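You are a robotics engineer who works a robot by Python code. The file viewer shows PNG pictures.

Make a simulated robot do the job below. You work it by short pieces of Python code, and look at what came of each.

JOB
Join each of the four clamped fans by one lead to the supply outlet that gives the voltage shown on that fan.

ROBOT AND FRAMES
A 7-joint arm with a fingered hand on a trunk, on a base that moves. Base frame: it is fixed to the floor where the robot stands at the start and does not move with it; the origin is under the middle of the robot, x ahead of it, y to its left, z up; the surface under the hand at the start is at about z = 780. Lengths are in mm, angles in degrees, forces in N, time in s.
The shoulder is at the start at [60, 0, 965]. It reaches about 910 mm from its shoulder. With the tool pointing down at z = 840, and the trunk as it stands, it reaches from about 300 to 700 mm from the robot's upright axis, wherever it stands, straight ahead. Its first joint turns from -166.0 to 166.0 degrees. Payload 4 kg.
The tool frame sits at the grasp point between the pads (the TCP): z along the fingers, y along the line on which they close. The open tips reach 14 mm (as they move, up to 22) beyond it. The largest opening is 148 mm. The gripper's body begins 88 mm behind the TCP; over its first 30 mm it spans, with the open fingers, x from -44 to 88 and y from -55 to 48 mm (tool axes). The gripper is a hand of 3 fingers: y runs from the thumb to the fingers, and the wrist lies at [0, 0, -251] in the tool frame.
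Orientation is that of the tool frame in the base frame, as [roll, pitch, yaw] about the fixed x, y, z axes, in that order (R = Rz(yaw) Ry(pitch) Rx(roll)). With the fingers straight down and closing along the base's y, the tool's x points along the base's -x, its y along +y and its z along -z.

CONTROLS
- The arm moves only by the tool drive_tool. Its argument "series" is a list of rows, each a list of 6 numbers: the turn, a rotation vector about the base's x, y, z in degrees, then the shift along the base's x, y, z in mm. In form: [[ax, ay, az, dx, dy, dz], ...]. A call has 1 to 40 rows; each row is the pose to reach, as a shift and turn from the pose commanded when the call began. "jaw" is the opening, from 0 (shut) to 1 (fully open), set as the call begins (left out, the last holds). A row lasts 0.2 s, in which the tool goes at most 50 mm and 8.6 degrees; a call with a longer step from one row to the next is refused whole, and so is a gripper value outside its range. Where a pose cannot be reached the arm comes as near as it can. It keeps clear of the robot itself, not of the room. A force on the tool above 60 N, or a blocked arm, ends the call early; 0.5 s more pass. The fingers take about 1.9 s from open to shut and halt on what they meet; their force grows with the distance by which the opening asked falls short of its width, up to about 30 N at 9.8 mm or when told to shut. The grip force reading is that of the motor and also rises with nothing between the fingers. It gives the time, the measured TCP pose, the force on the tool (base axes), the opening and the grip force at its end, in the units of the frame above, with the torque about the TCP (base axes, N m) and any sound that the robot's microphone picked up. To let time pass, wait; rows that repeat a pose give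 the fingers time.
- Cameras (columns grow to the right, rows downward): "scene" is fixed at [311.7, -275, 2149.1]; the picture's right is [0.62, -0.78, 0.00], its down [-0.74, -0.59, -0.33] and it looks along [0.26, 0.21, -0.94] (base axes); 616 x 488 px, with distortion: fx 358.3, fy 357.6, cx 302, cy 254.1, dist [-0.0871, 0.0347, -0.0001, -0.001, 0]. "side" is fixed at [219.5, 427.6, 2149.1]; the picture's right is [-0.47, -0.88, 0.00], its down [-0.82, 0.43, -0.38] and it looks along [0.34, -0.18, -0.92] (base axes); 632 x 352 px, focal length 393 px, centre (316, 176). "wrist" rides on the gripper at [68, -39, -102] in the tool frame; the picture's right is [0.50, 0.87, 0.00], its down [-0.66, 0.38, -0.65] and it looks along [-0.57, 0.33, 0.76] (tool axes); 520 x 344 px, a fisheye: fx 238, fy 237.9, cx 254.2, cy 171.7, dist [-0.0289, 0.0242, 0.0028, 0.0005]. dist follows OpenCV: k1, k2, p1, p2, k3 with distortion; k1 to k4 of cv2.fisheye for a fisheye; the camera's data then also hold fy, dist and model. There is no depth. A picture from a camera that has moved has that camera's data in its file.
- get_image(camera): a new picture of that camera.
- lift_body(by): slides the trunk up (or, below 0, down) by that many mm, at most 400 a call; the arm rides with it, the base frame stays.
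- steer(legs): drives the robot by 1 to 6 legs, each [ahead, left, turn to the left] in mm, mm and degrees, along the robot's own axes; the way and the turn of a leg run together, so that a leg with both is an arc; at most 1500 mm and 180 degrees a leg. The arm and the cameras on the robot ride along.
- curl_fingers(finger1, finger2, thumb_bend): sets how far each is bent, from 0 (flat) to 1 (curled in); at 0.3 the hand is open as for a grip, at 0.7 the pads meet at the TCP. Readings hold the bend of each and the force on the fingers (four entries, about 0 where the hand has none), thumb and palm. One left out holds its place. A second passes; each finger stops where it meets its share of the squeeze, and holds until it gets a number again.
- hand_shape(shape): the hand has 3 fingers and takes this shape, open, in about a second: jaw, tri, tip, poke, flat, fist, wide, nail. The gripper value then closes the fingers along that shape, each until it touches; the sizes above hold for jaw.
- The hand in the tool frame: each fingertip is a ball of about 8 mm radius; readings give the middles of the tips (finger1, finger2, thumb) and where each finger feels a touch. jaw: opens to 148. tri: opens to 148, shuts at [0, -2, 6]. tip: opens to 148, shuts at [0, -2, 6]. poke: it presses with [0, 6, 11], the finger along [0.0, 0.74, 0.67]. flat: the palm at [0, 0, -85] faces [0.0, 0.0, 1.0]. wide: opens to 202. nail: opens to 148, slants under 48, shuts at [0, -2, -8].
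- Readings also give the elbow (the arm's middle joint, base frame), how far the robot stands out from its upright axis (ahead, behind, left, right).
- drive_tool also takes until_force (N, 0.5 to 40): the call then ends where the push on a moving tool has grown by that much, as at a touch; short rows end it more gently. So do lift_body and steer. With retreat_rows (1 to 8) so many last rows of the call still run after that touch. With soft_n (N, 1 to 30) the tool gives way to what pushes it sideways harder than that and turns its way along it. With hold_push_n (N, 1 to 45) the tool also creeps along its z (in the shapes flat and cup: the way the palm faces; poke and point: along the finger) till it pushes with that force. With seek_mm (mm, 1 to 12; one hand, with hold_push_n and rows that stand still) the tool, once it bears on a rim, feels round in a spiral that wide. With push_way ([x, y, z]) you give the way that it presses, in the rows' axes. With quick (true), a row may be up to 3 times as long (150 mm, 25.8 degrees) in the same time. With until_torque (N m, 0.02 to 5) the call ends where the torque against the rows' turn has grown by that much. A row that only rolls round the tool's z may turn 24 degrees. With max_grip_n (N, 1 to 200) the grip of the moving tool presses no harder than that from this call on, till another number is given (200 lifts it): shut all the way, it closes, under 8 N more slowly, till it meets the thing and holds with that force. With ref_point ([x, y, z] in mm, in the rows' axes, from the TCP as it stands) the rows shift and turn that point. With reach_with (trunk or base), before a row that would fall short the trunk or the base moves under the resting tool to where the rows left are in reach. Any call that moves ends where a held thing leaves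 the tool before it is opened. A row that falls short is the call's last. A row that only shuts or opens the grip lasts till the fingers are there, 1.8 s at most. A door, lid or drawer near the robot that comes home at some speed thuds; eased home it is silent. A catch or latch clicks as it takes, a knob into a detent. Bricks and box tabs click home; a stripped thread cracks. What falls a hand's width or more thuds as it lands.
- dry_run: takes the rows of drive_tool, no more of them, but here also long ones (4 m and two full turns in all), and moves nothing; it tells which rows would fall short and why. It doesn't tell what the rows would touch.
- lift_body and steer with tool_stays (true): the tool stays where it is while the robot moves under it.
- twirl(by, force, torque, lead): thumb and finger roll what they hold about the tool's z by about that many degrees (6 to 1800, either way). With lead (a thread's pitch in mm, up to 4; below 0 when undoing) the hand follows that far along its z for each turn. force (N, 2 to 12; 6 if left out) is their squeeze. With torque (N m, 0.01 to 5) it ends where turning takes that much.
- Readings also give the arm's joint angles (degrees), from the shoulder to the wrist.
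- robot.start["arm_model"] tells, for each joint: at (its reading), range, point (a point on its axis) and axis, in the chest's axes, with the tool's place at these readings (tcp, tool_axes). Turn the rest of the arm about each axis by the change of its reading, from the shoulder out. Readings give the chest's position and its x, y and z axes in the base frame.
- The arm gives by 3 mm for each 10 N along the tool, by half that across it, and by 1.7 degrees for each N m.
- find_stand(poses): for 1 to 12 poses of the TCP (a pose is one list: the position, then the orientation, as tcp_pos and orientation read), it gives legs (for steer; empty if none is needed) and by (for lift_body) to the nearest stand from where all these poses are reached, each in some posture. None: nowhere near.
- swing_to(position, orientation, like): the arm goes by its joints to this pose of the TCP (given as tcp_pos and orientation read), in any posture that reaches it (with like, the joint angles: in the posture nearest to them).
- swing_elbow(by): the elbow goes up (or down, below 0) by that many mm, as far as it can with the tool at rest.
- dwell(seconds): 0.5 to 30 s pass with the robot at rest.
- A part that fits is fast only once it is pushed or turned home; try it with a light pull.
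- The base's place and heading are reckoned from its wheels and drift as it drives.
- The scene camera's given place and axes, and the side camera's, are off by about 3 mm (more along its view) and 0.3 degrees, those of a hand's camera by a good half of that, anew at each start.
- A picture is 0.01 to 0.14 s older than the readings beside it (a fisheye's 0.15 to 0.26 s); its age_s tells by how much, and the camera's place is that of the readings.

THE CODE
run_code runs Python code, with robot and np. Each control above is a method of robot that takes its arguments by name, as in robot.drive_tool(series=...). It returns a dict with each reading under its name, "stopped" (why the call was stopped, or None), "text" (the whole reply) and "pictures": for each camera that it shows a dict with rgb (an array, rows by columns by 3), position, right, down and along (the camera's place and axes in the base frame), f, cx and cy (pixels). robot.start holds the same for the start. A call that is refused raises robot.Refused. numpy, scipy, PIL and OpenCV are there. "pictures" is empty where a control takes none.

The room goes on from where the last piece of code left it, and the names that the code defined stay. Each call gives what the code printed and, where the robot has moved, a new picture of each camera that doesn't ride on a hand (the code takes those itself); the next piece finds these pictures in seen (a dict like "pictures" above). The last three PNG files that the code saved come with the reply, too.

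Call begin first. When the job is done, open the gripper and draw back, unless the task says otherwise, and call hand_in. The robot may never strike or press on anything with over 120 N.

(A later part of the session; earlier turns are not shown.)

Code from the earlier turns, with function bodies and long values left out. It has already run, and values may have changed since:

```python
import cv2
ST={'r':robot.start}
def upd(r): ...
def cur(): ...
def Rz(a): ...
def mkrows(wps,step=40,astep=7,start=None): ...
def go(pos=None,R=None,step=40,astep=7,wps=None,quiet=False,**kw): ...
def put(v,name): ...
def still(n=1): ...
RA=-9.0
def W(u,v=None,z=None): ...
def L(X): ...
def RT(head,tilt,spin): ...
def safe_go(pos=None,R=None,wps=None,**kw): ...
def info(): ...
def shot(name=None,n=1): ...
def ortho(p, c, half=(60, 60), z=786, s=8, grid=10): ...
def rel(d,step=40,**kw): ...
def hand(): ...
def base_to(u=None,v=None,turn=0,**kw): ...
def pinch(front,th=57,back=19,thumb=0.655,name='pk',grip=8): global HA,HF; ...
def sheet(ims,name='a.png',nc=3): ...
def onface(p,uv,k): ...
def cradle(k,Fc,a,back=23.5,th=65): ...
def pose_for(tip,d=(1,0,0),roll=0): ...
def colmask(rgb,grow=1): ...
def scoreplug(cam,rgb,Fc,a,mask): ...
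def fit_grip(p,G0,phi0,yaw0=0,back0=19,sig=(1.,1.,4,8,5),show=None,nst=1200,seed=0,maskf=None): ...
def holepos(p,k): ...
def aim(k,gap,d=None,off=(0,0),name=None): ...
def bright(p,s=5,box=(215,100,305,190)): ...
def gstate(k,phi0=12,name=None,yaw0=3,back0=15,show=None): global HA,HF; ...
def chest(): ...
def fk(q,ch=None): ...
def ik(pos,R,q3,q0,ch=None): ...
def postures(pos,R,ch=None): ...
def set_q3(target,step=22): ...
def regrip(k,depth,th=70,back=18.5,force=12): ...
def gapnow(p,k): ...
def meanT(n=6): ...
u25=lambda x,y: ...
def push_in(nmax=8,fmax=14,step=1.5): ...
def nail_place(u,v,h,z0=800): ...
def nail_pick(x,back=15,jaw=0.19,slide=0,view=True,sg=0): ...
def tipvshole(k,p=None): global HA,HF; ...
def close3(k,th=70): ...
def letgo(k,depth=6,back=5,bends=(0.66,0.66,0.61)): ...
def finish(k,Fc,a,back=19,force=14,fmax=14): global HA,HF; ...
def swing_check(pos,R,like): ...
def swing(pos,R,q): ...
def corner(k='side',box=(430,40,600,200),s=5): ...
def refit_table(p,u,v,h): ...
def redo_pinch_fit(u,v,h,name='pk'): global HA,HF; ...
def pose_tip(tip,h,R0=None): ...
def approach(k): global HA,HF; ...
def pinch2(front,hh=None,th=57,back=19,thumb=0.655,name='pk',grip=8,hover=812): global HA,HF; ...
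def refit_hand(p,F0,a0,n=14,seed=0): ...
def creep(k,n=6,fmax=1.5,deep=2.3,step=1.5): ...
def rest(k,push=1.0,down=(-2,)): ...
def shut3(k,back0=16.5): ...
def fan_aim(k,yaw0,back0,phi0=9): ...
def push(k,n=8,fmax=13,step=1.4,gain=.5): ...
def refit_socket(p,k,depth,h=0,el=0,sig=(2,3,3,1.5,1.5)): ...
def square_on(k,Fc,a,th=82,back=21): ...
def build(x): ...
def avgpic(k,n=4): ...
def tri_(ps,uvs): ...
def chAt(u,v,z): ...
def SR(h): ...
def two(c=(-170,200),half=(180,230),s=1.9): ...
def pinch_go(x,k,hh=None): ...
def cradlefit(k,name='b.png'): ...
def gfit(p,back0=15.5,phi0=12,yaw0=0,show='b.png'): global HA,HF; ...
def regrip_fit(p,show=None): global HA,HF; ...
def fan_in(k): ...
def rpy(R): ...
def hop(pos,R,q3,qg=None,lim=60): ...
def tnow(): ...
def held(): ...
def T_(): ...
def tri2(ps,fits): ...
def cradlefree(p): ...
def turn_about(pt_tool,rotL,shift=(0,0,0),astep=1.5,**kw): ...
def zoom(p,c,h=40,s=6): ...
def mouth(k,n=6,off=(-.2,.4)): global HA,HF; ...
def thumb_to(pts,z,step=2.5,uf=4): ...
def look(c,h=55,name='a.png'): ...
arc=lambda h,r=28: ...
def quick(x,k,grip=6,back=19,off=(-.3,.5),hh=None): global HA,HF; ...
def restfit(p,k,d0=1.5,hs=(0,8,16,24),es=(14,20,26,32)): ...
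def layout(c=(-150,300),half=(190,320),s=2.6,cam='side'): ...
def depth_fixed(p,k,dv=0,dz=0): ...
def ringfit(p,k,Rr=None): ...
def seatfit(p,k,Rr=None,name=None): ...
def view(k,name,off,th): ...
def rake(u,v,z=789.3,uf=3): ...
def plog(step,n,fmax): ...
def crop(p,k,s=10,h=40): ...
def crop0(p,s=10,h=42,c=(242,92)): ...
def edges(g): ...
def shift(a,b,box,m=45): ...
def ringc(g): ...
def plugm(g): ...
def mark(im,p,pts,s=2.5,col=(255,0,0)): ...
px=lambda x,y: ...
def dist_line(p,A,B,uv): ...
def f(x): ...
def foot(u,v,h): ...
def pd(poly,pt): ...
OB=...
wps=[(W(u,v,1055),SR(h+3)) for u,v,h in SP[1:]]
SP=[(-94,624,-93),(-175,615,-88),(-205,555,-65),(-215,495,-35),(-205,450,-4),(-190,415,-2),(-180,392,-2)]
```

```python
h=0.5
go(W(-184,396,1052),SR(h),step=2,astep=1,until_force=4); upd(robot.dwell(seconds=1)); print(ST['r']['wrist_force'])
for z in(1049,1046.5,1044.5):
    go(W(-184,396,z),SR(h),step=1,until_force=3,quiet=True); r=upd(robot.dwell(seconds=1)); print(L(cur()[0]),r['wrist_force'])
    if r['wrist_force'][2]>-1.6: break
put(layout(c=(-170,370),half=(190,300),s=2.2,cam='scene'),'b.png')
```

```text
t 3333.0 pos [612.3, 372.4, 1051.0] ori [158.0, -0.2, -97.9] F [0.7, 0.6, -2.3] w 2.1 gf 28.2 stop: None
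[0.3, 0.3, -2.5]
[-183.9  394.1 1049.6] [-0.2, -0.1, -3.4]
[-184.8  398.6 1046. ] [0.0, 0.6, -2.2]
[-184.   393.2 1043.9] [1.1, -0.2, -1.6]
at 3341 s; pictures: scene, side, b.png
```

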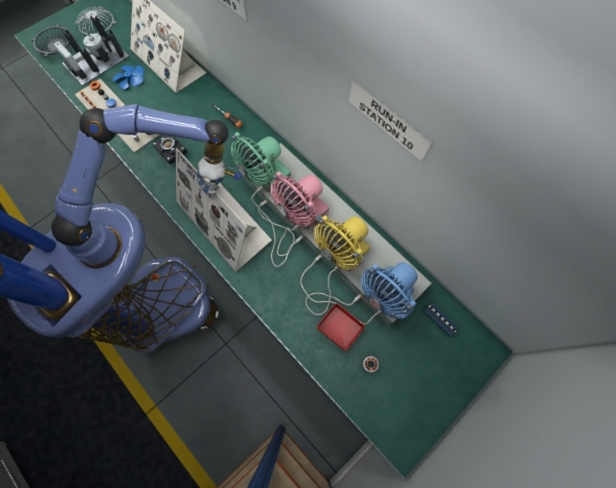

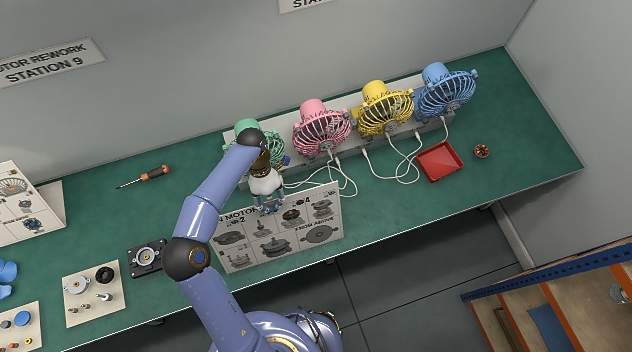

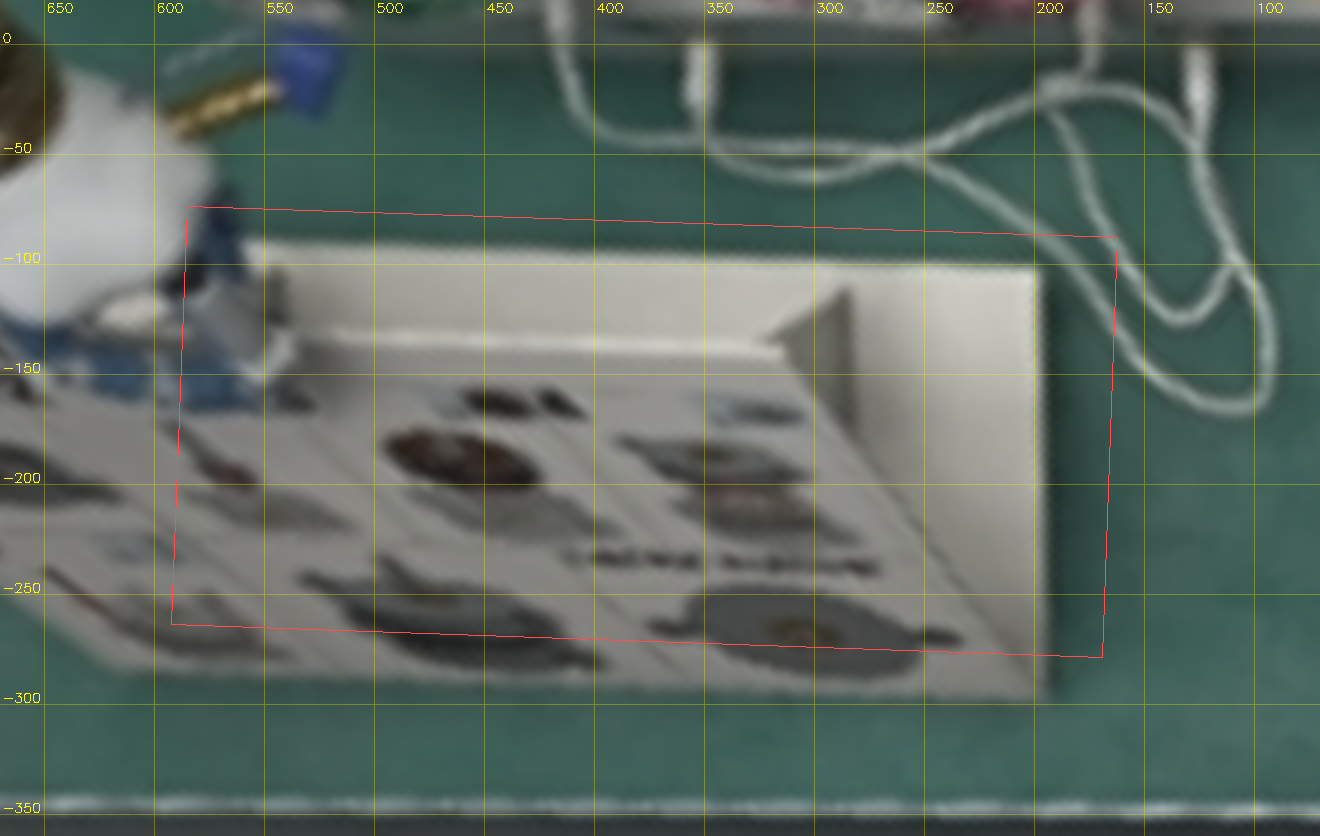

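```python
r=go(wps=[(W(-168,394,1036.5),RT(h,-23,-90)),(W(-155,393.5,1029.5),RT(h,-24,-90))],step=2,astep=1,until_force=5); r=upd(robot.dwell(seconds=1)); print(L(cur()[0]),r['wrist_force'])
r=go(W(-150,393.5,1026.5),RT(h,-24,-90),step=1.5,astep=1,until_force=4); r=upd(robot.dwell(seconds=1)); print(L(cur()[0]),r['wrist_force']); hand()
put(layout(c=(-170,370),half=(190,300),s=2.2,cam='scene'),'b.png'); p=shot(); put(cv2.resize(p['rgb'],(1040,688),interpolation=cv2.INTER_CUBIC),'a.png')
```

```text
t 3343.9 pos [630.7, 370.0, 1036.0] ori [156.6, 0.3, -97.8] F [0.9, 0.1, -0.1] w 2.5 gf 28.1 stop: stopped in row 13: the force on the tool changed by as much as was asked; the commanded pose now lies on the row's line, as far along as the tool got
[-164.3  396.5 1035.7] [1.2, -2.1, 2.9]
t 3346.7 pos [636.6, 368.0, 1033.8] ori [156.4, 0.3, -97.8] F [0.6, 0.5, 0.5] w 2.5 gf 28.2 stop: stopped in row 6: the force on the tool changed by as much as was asked; the commanded pose now lies on the row's line, as far along as the tool got
[-158.5  395.  1033.6] [2.6, 0.3, 3.1]
tips [[3.3, 6.9, 4.2], [-6.3, 6.4, 1.8], [0.0, -5.8, 6.0]] bend [0.71, 0.71, 0.7] ff [0.1, 0.0, 0.0, 0.0, 30.1, 0.0] gf 27.0 F [2.6, 0.3, 3.1] touch [None, None, [0.6, -2.1, 4.9]]
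at 3348 s; pictures: scene, side, b.png, a.png
```

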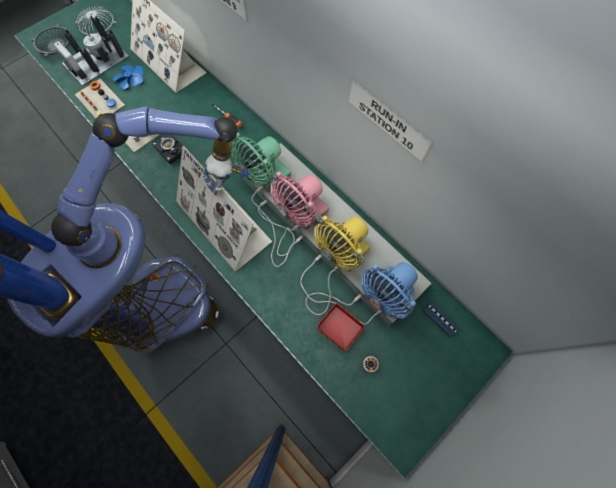

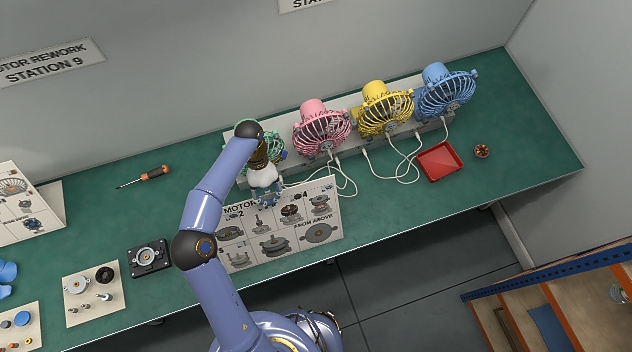

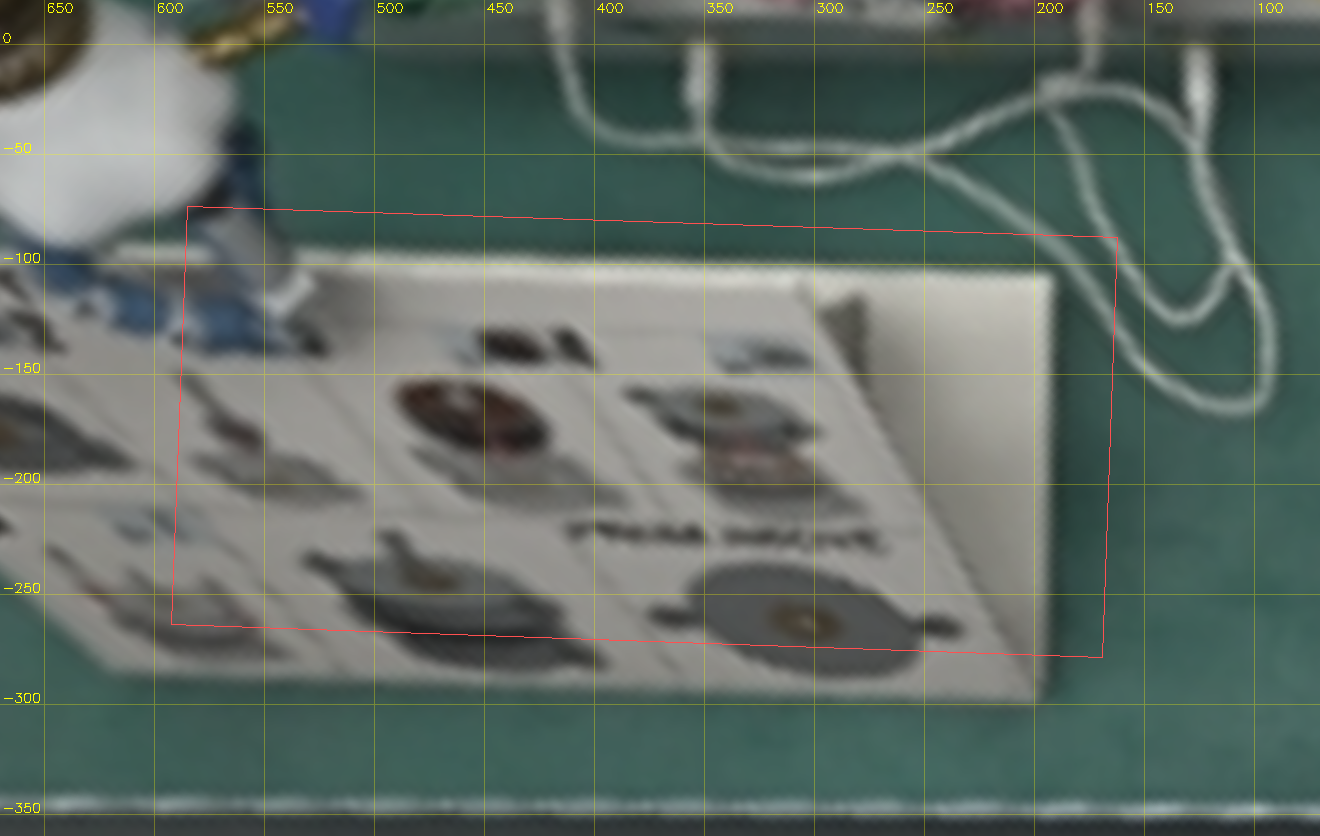

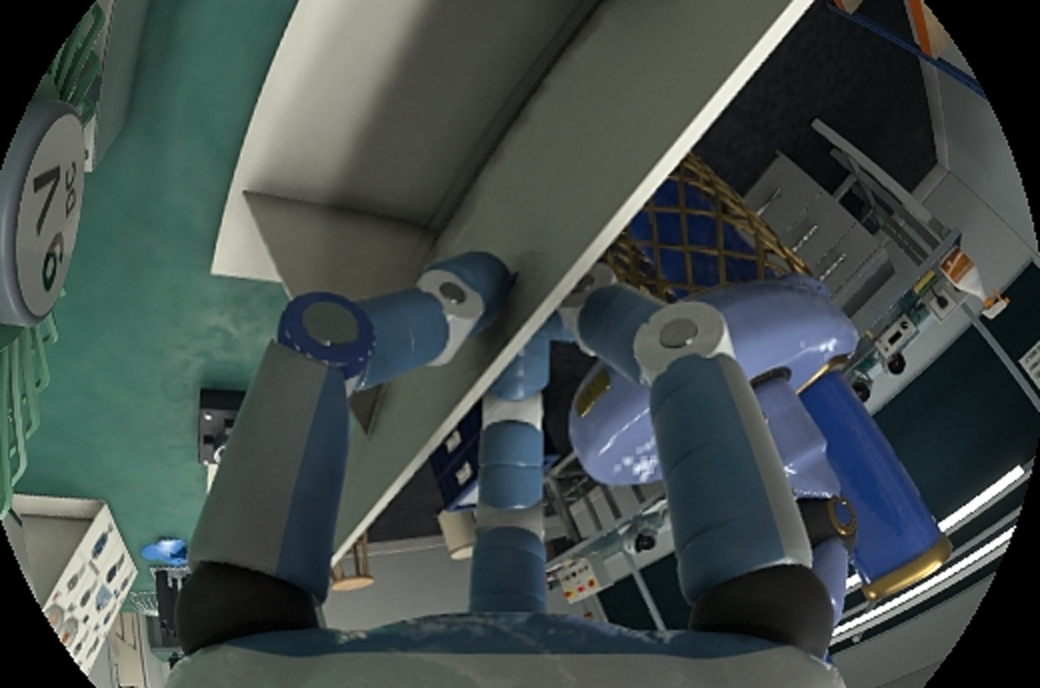

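```python
for t in[(-151.5,395,1031),(-146.5,395,1028.5),(-143,395,1026.5)]:
    r=go(W(*t),RT(h,-24,-90),step=1.5,astep=1,until_force=4,quiet=True); r=upd(robot.dwell(seconds=1)); F=r['wrist_force']; print(L(cur()[0]),np.round(Rz(-RA)@np.array(F),1))
    F=Rz(-RA)@np.array(F)
    if F@np.array([-.88,0,.47])>1.2: break
hand(); put(layout(c=(-170,370),half=(190,300),s=2.2,cam='scene'),'b.png')
```

```text
[-153.4  394.2 1029.9] [ 0.4 -0.6 -1.3]
[-146.1  395.8 1029.3] [-0.8 -0.7 -1.7]
[-144.3  395.4 1029.1] [0.2 0.  1.2]
tips [[2.4, 6.5, 4.5], [-5.6, 7.1, 1.9], [0.0, -5.8, 6.0]] bend [0.71, 0.71, 0.7] ff [0.0, 0.0, 0.0, 0.1, 29.3, 0.1] gf 28.0 F [0.2, 0.0, 1.2] touch [None, None, [0.0, -1.7, 5.6]]
at 3355 s; pictures: scene, side, b.png
```

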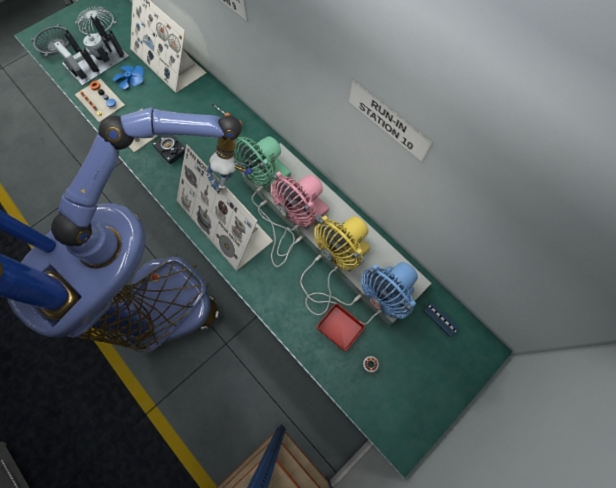

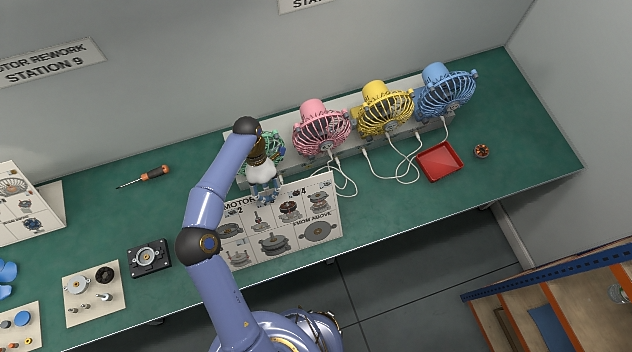

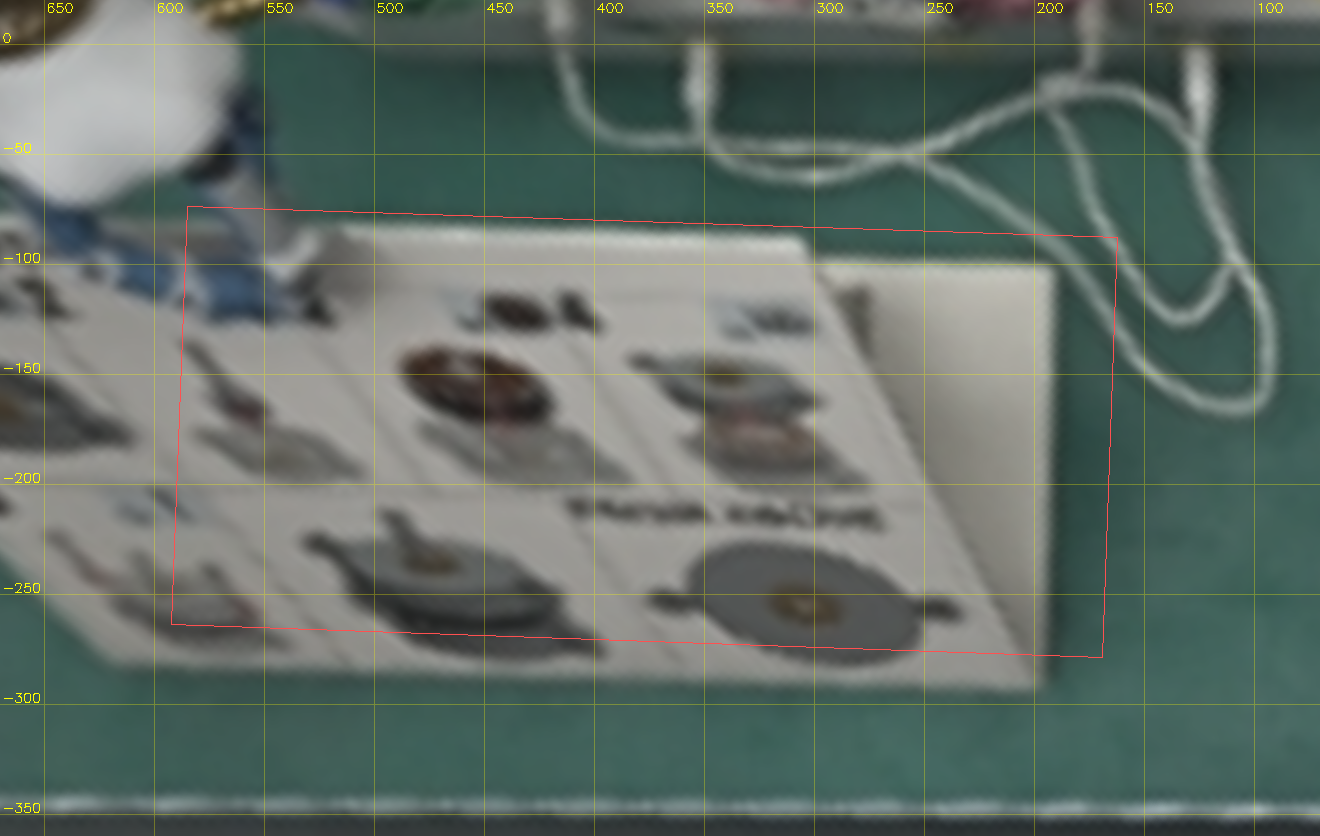

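```python
r=go(W(-141.5,395,1026.8),RT(h,-24,-90),step=1,astep=1,until_force=3,quiet=True); r=upd(robot.dwell(seconds=1)); print(L(cur()[0]),r['wrist_force'])
r=upd(robot.drive_tool(series=still(6),jaw=0,max_grip_n=6)); hand(); print([l for l in r['text'].split('\n') if 'heard' in l])
r=upd(robot.drive_tool(series=still(6),jaw=0.2)); hand(); print([l for l in r['text'].split('\n') if 'heard' in l])
p=shot(); put(cv2.resize(p['rgb'],(1040,688),interpolation=cv2.INTER_CUBIC),'a.png')
```

```text
[-144.   394.7 1027.4] [1.2, 0.7, 1.3]
tips [[3.9, 6.9, 4.6], [-8.0, 6.7, 2.9], [-0.1, -7.7, 6.2]] bend [0.71, 0.7, 0.7] ff [9.3, 0.1, 0.0, 0.0, 8.8, 0.1] gf 5.5 F [1.4, -0.8, 0.1] touch [[0.6, 3.3, 5.2], None, [0.6, -2.1, 5.8]]
[]
tips [[18.5, 11.8, 5.0], [-19.4, 10.8, 6.5], [1.2, -23.2, 6.1]] bend [0.62, 0.62, 0.62] ff [0.1, 0.0, 0.0, 0.0, 0.1, 0.0] gf 0.1 F [-0.4, 0.5, -0.6] touch None
[]
at 3362 s; pictures: scene, side, a.png
```

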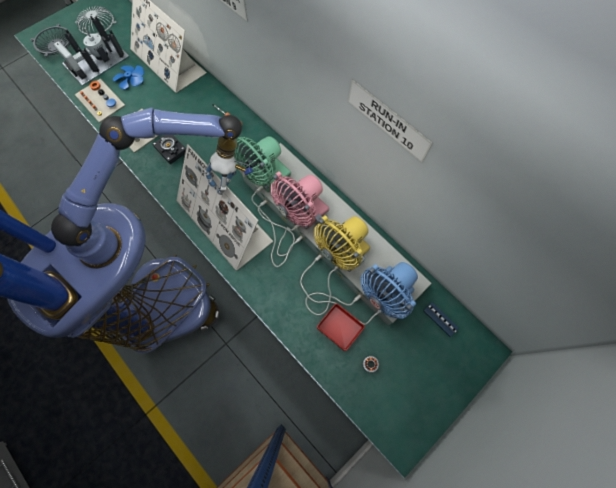

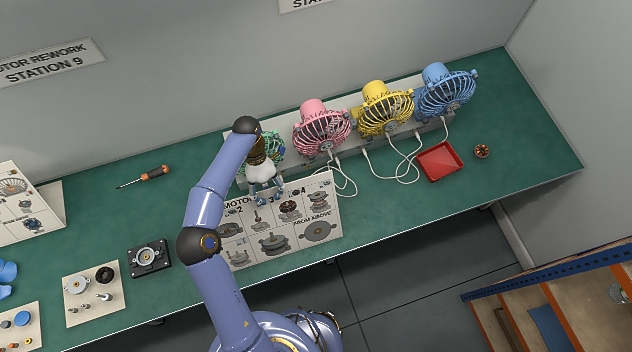

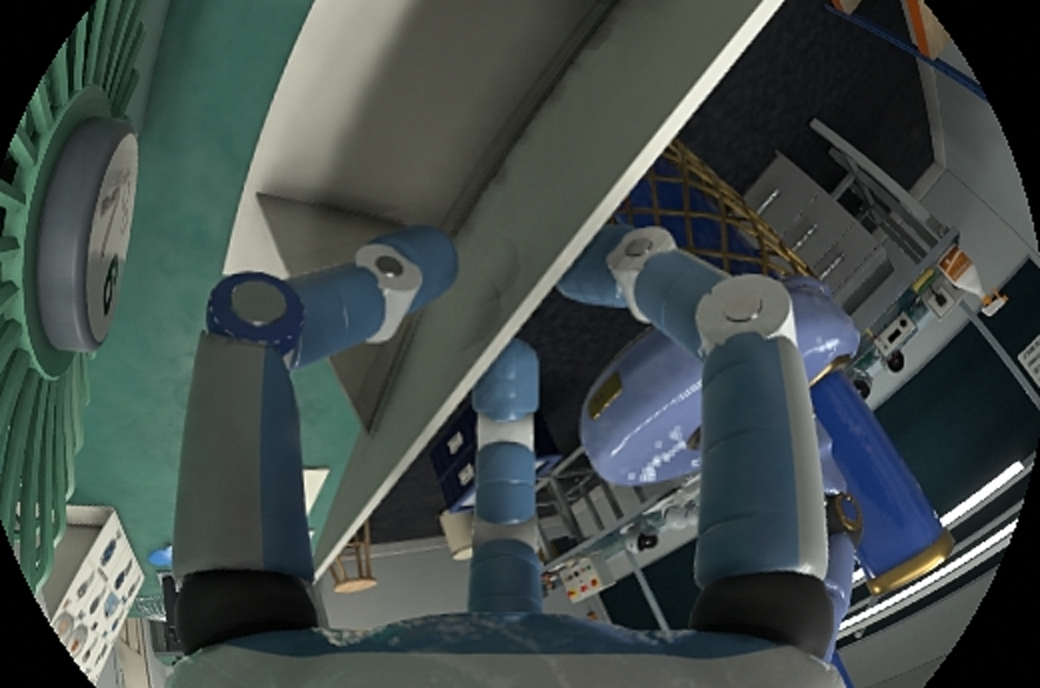

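```python
r=rel([13,0,32],step=3,until_force=2); assert not r['stopped']
r=rel([0,0,22],step=3,until_force=2); assert not r['stopped']
r=safe_go(wps=[(W(-180,400,1120),RT(0,-15,-90)),(W(-290,440,1150),RT(0,0,-90))],step=12,astep=3,until_force=4); info()
```

```text
t 3365.1 pos [665.2, 364.6, 1059.2] ori [156.0, 0.0, -97.8] F [0.9, 0.7, 0.9] w 30.4 gf 0.1 stop: None
t 3367.1 pos [664.8, 363.9, 1081.1] ori [156.1, 0.0, -97.9] F [-0.7, 0.2, 0.2] w 30.4 gf 0.0 stop: None
t 3374.9 pos [512.2, 432.2, 1148.9] ori [-179.8, -0.1, -98.6] F [0.3, -0.3, 0.5] w 30.4 gf 0.1 stop: None
L tcp [-290.8  440.4 1148.9] elbow [-515.3  676.1 1434. ] wrist [-291.7  440.8 1399.9] q [-62.2, 33.3, -109.5, 116.2, -148.0, -78.1, -50.3] base [156.3, 559.0, -0.7]
at 3375 s; pictures: scene, side
```

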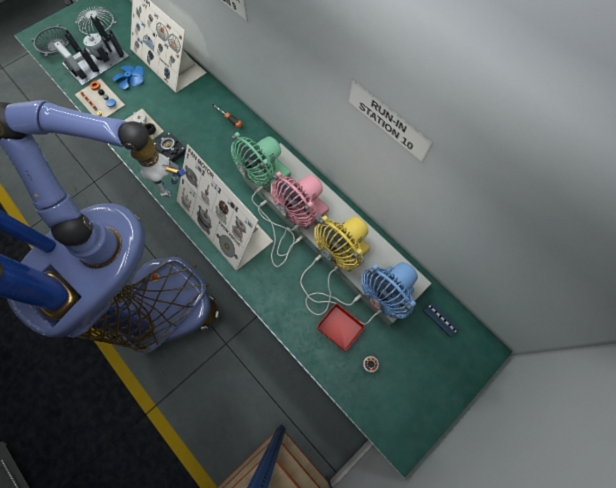

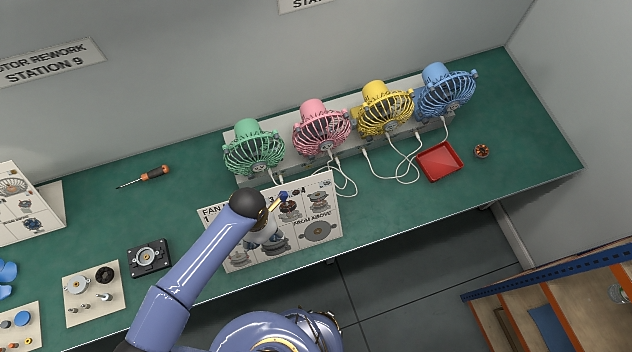

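```python
base_to(u=-880,v=480,until_force=15)
upd(robot.drive_tool(series=still(8),jaw=1.0,max_grip_n=200)); info()
S0=robot.start['pictures']; outs=[]
for cam in('side','scene'):
    now=avgpic(cam,3); st=dict(now); st['rgb']=S0[cam]['rgb']
    a=ortho(st,(-90,200),(270,720),z=783,s=1.1,grid=100); b=ortho(now,(-90,200),(270,720),z=783,s=1.1,grid=100)
    outs.append(np.vstack([a,b]))
put(outs[0],'a.png'); put(outs[1],'b.png')
```

```text
t 3379.8 pos [286.1, 431.3, 1148.7] ori [-179.8, 0.0, -98.4] F [-0.6, 0.0, -0.5] w 30.4 gf 0.1 stop: None
base L [-887.6  482.     0. ] -0.9
L tcp [-513.8  406.3 1148.6] elbow [-736.1  643.9 1435.3] wrist [-514.7  406.3 1399.6] q [-62.1, 33.3, -109.4, 116.1, -148.0, -78.2, -50.3] base [-71.9, 561.2, -0.9]
at 3383 s; pictures: scene, side, a.png, b.png
```

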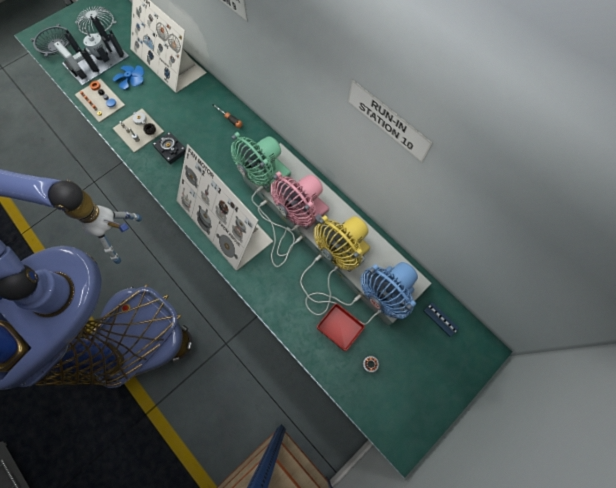

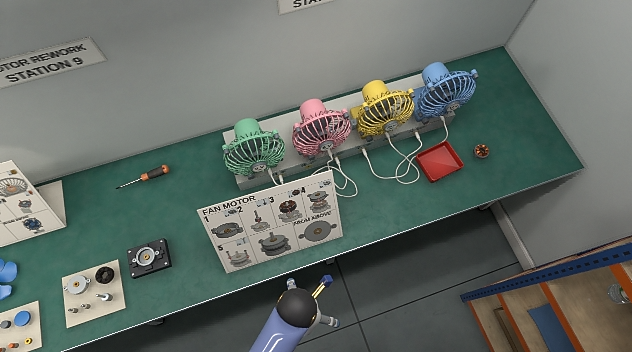

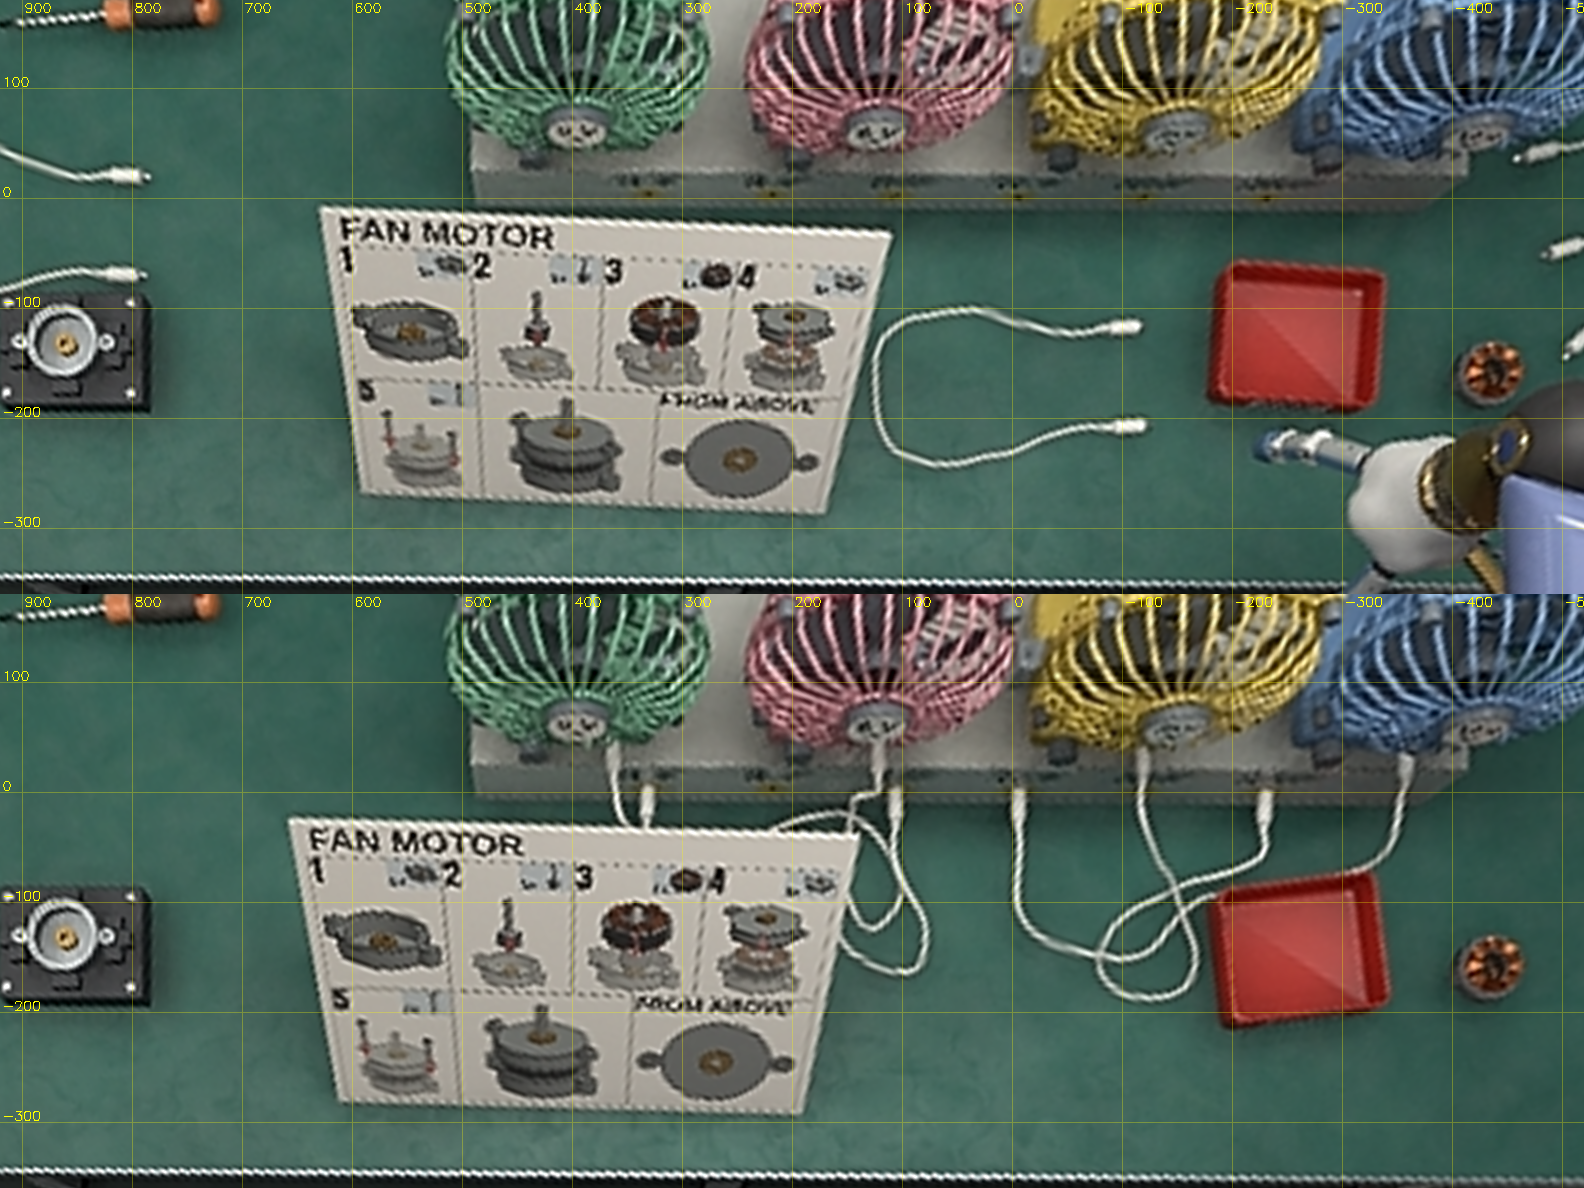

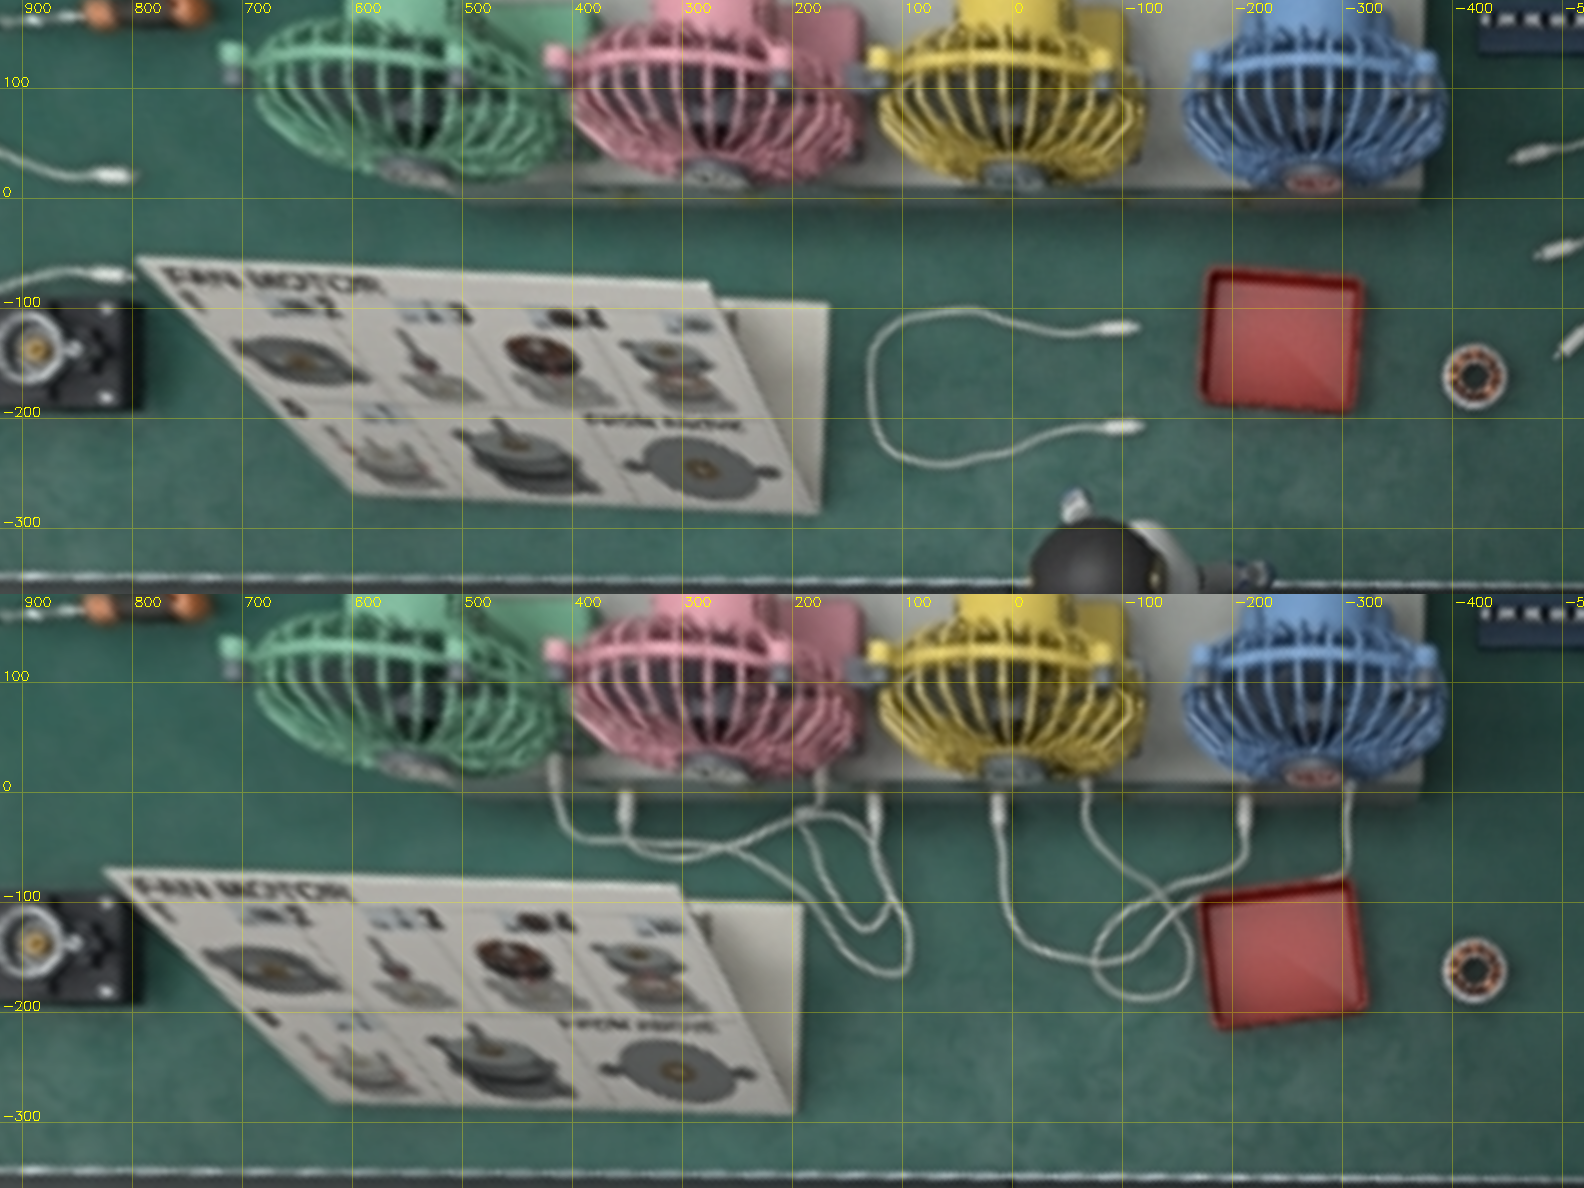

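```python
outs=[]
for cam in('scene','side'):
    now=avgpic(cam,3)['rgb'].astype(np.float32); st=S0[cam]['rgb'].astype(np.float32)
    g=np.median((st.sum(2)+5)/(now.sum(2)+5)); d=np.abs(cv2.GaussianBlur(now*g-st,(0,0),.8)).max(2)
    im=(now*.6).copy(); im[d>28]=[255,40,40]
    outs.append(cv2.resize(np.hstack([st,im]).astype(np.uint8),None,fx=1.3,fy=1.3,interpolation=cv2.INTER_CUBIC))
put(outs[0],'a.png'); put(outs[1],'b.png'); hand()
```

```text
tips [[71.2, 41.5, 6.1], [-71.2, 41.1, 6.1], [-0.1, -82.8, 5.0]] bend [0.3, 0.3, 0.3] ff [0.0, 0.0, 0.0, 0.0, 0.1, 0.1] gf 0.0 F [1.3, -0.2, 0.7] touch None
at 3383 s; pictures: a.png, b.png
```

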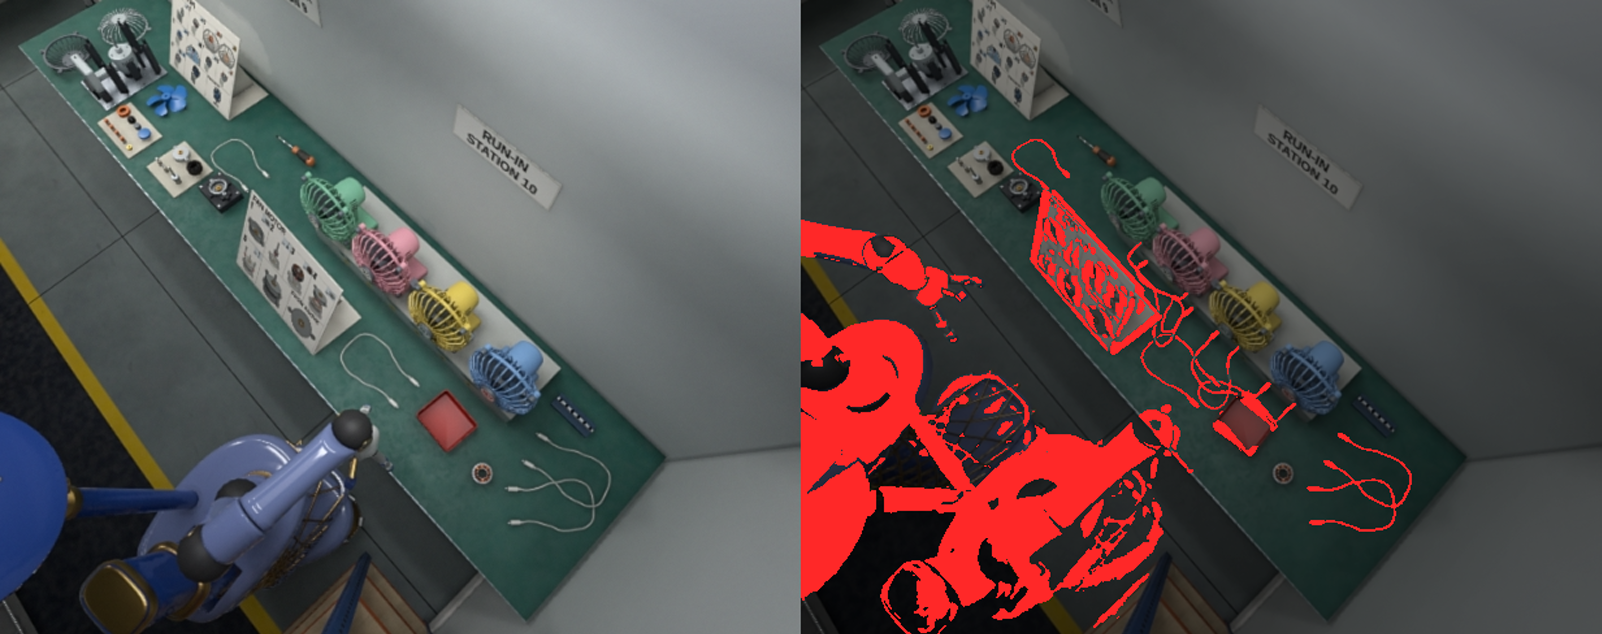

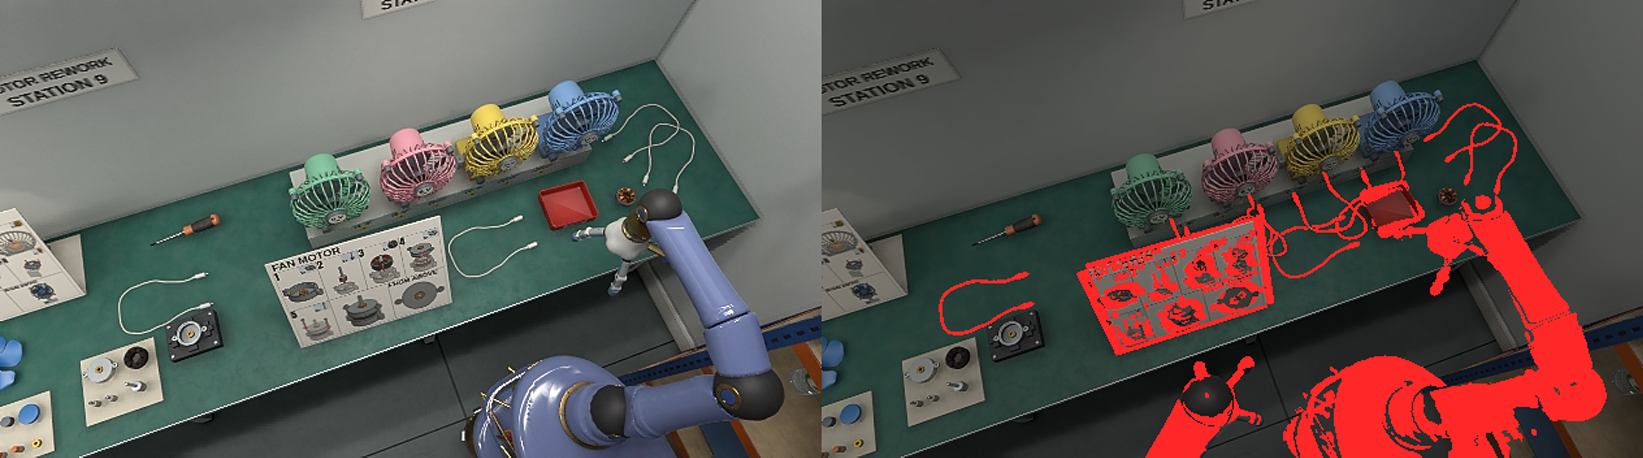

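Request:
hand_in()

```text
Handed in.
```

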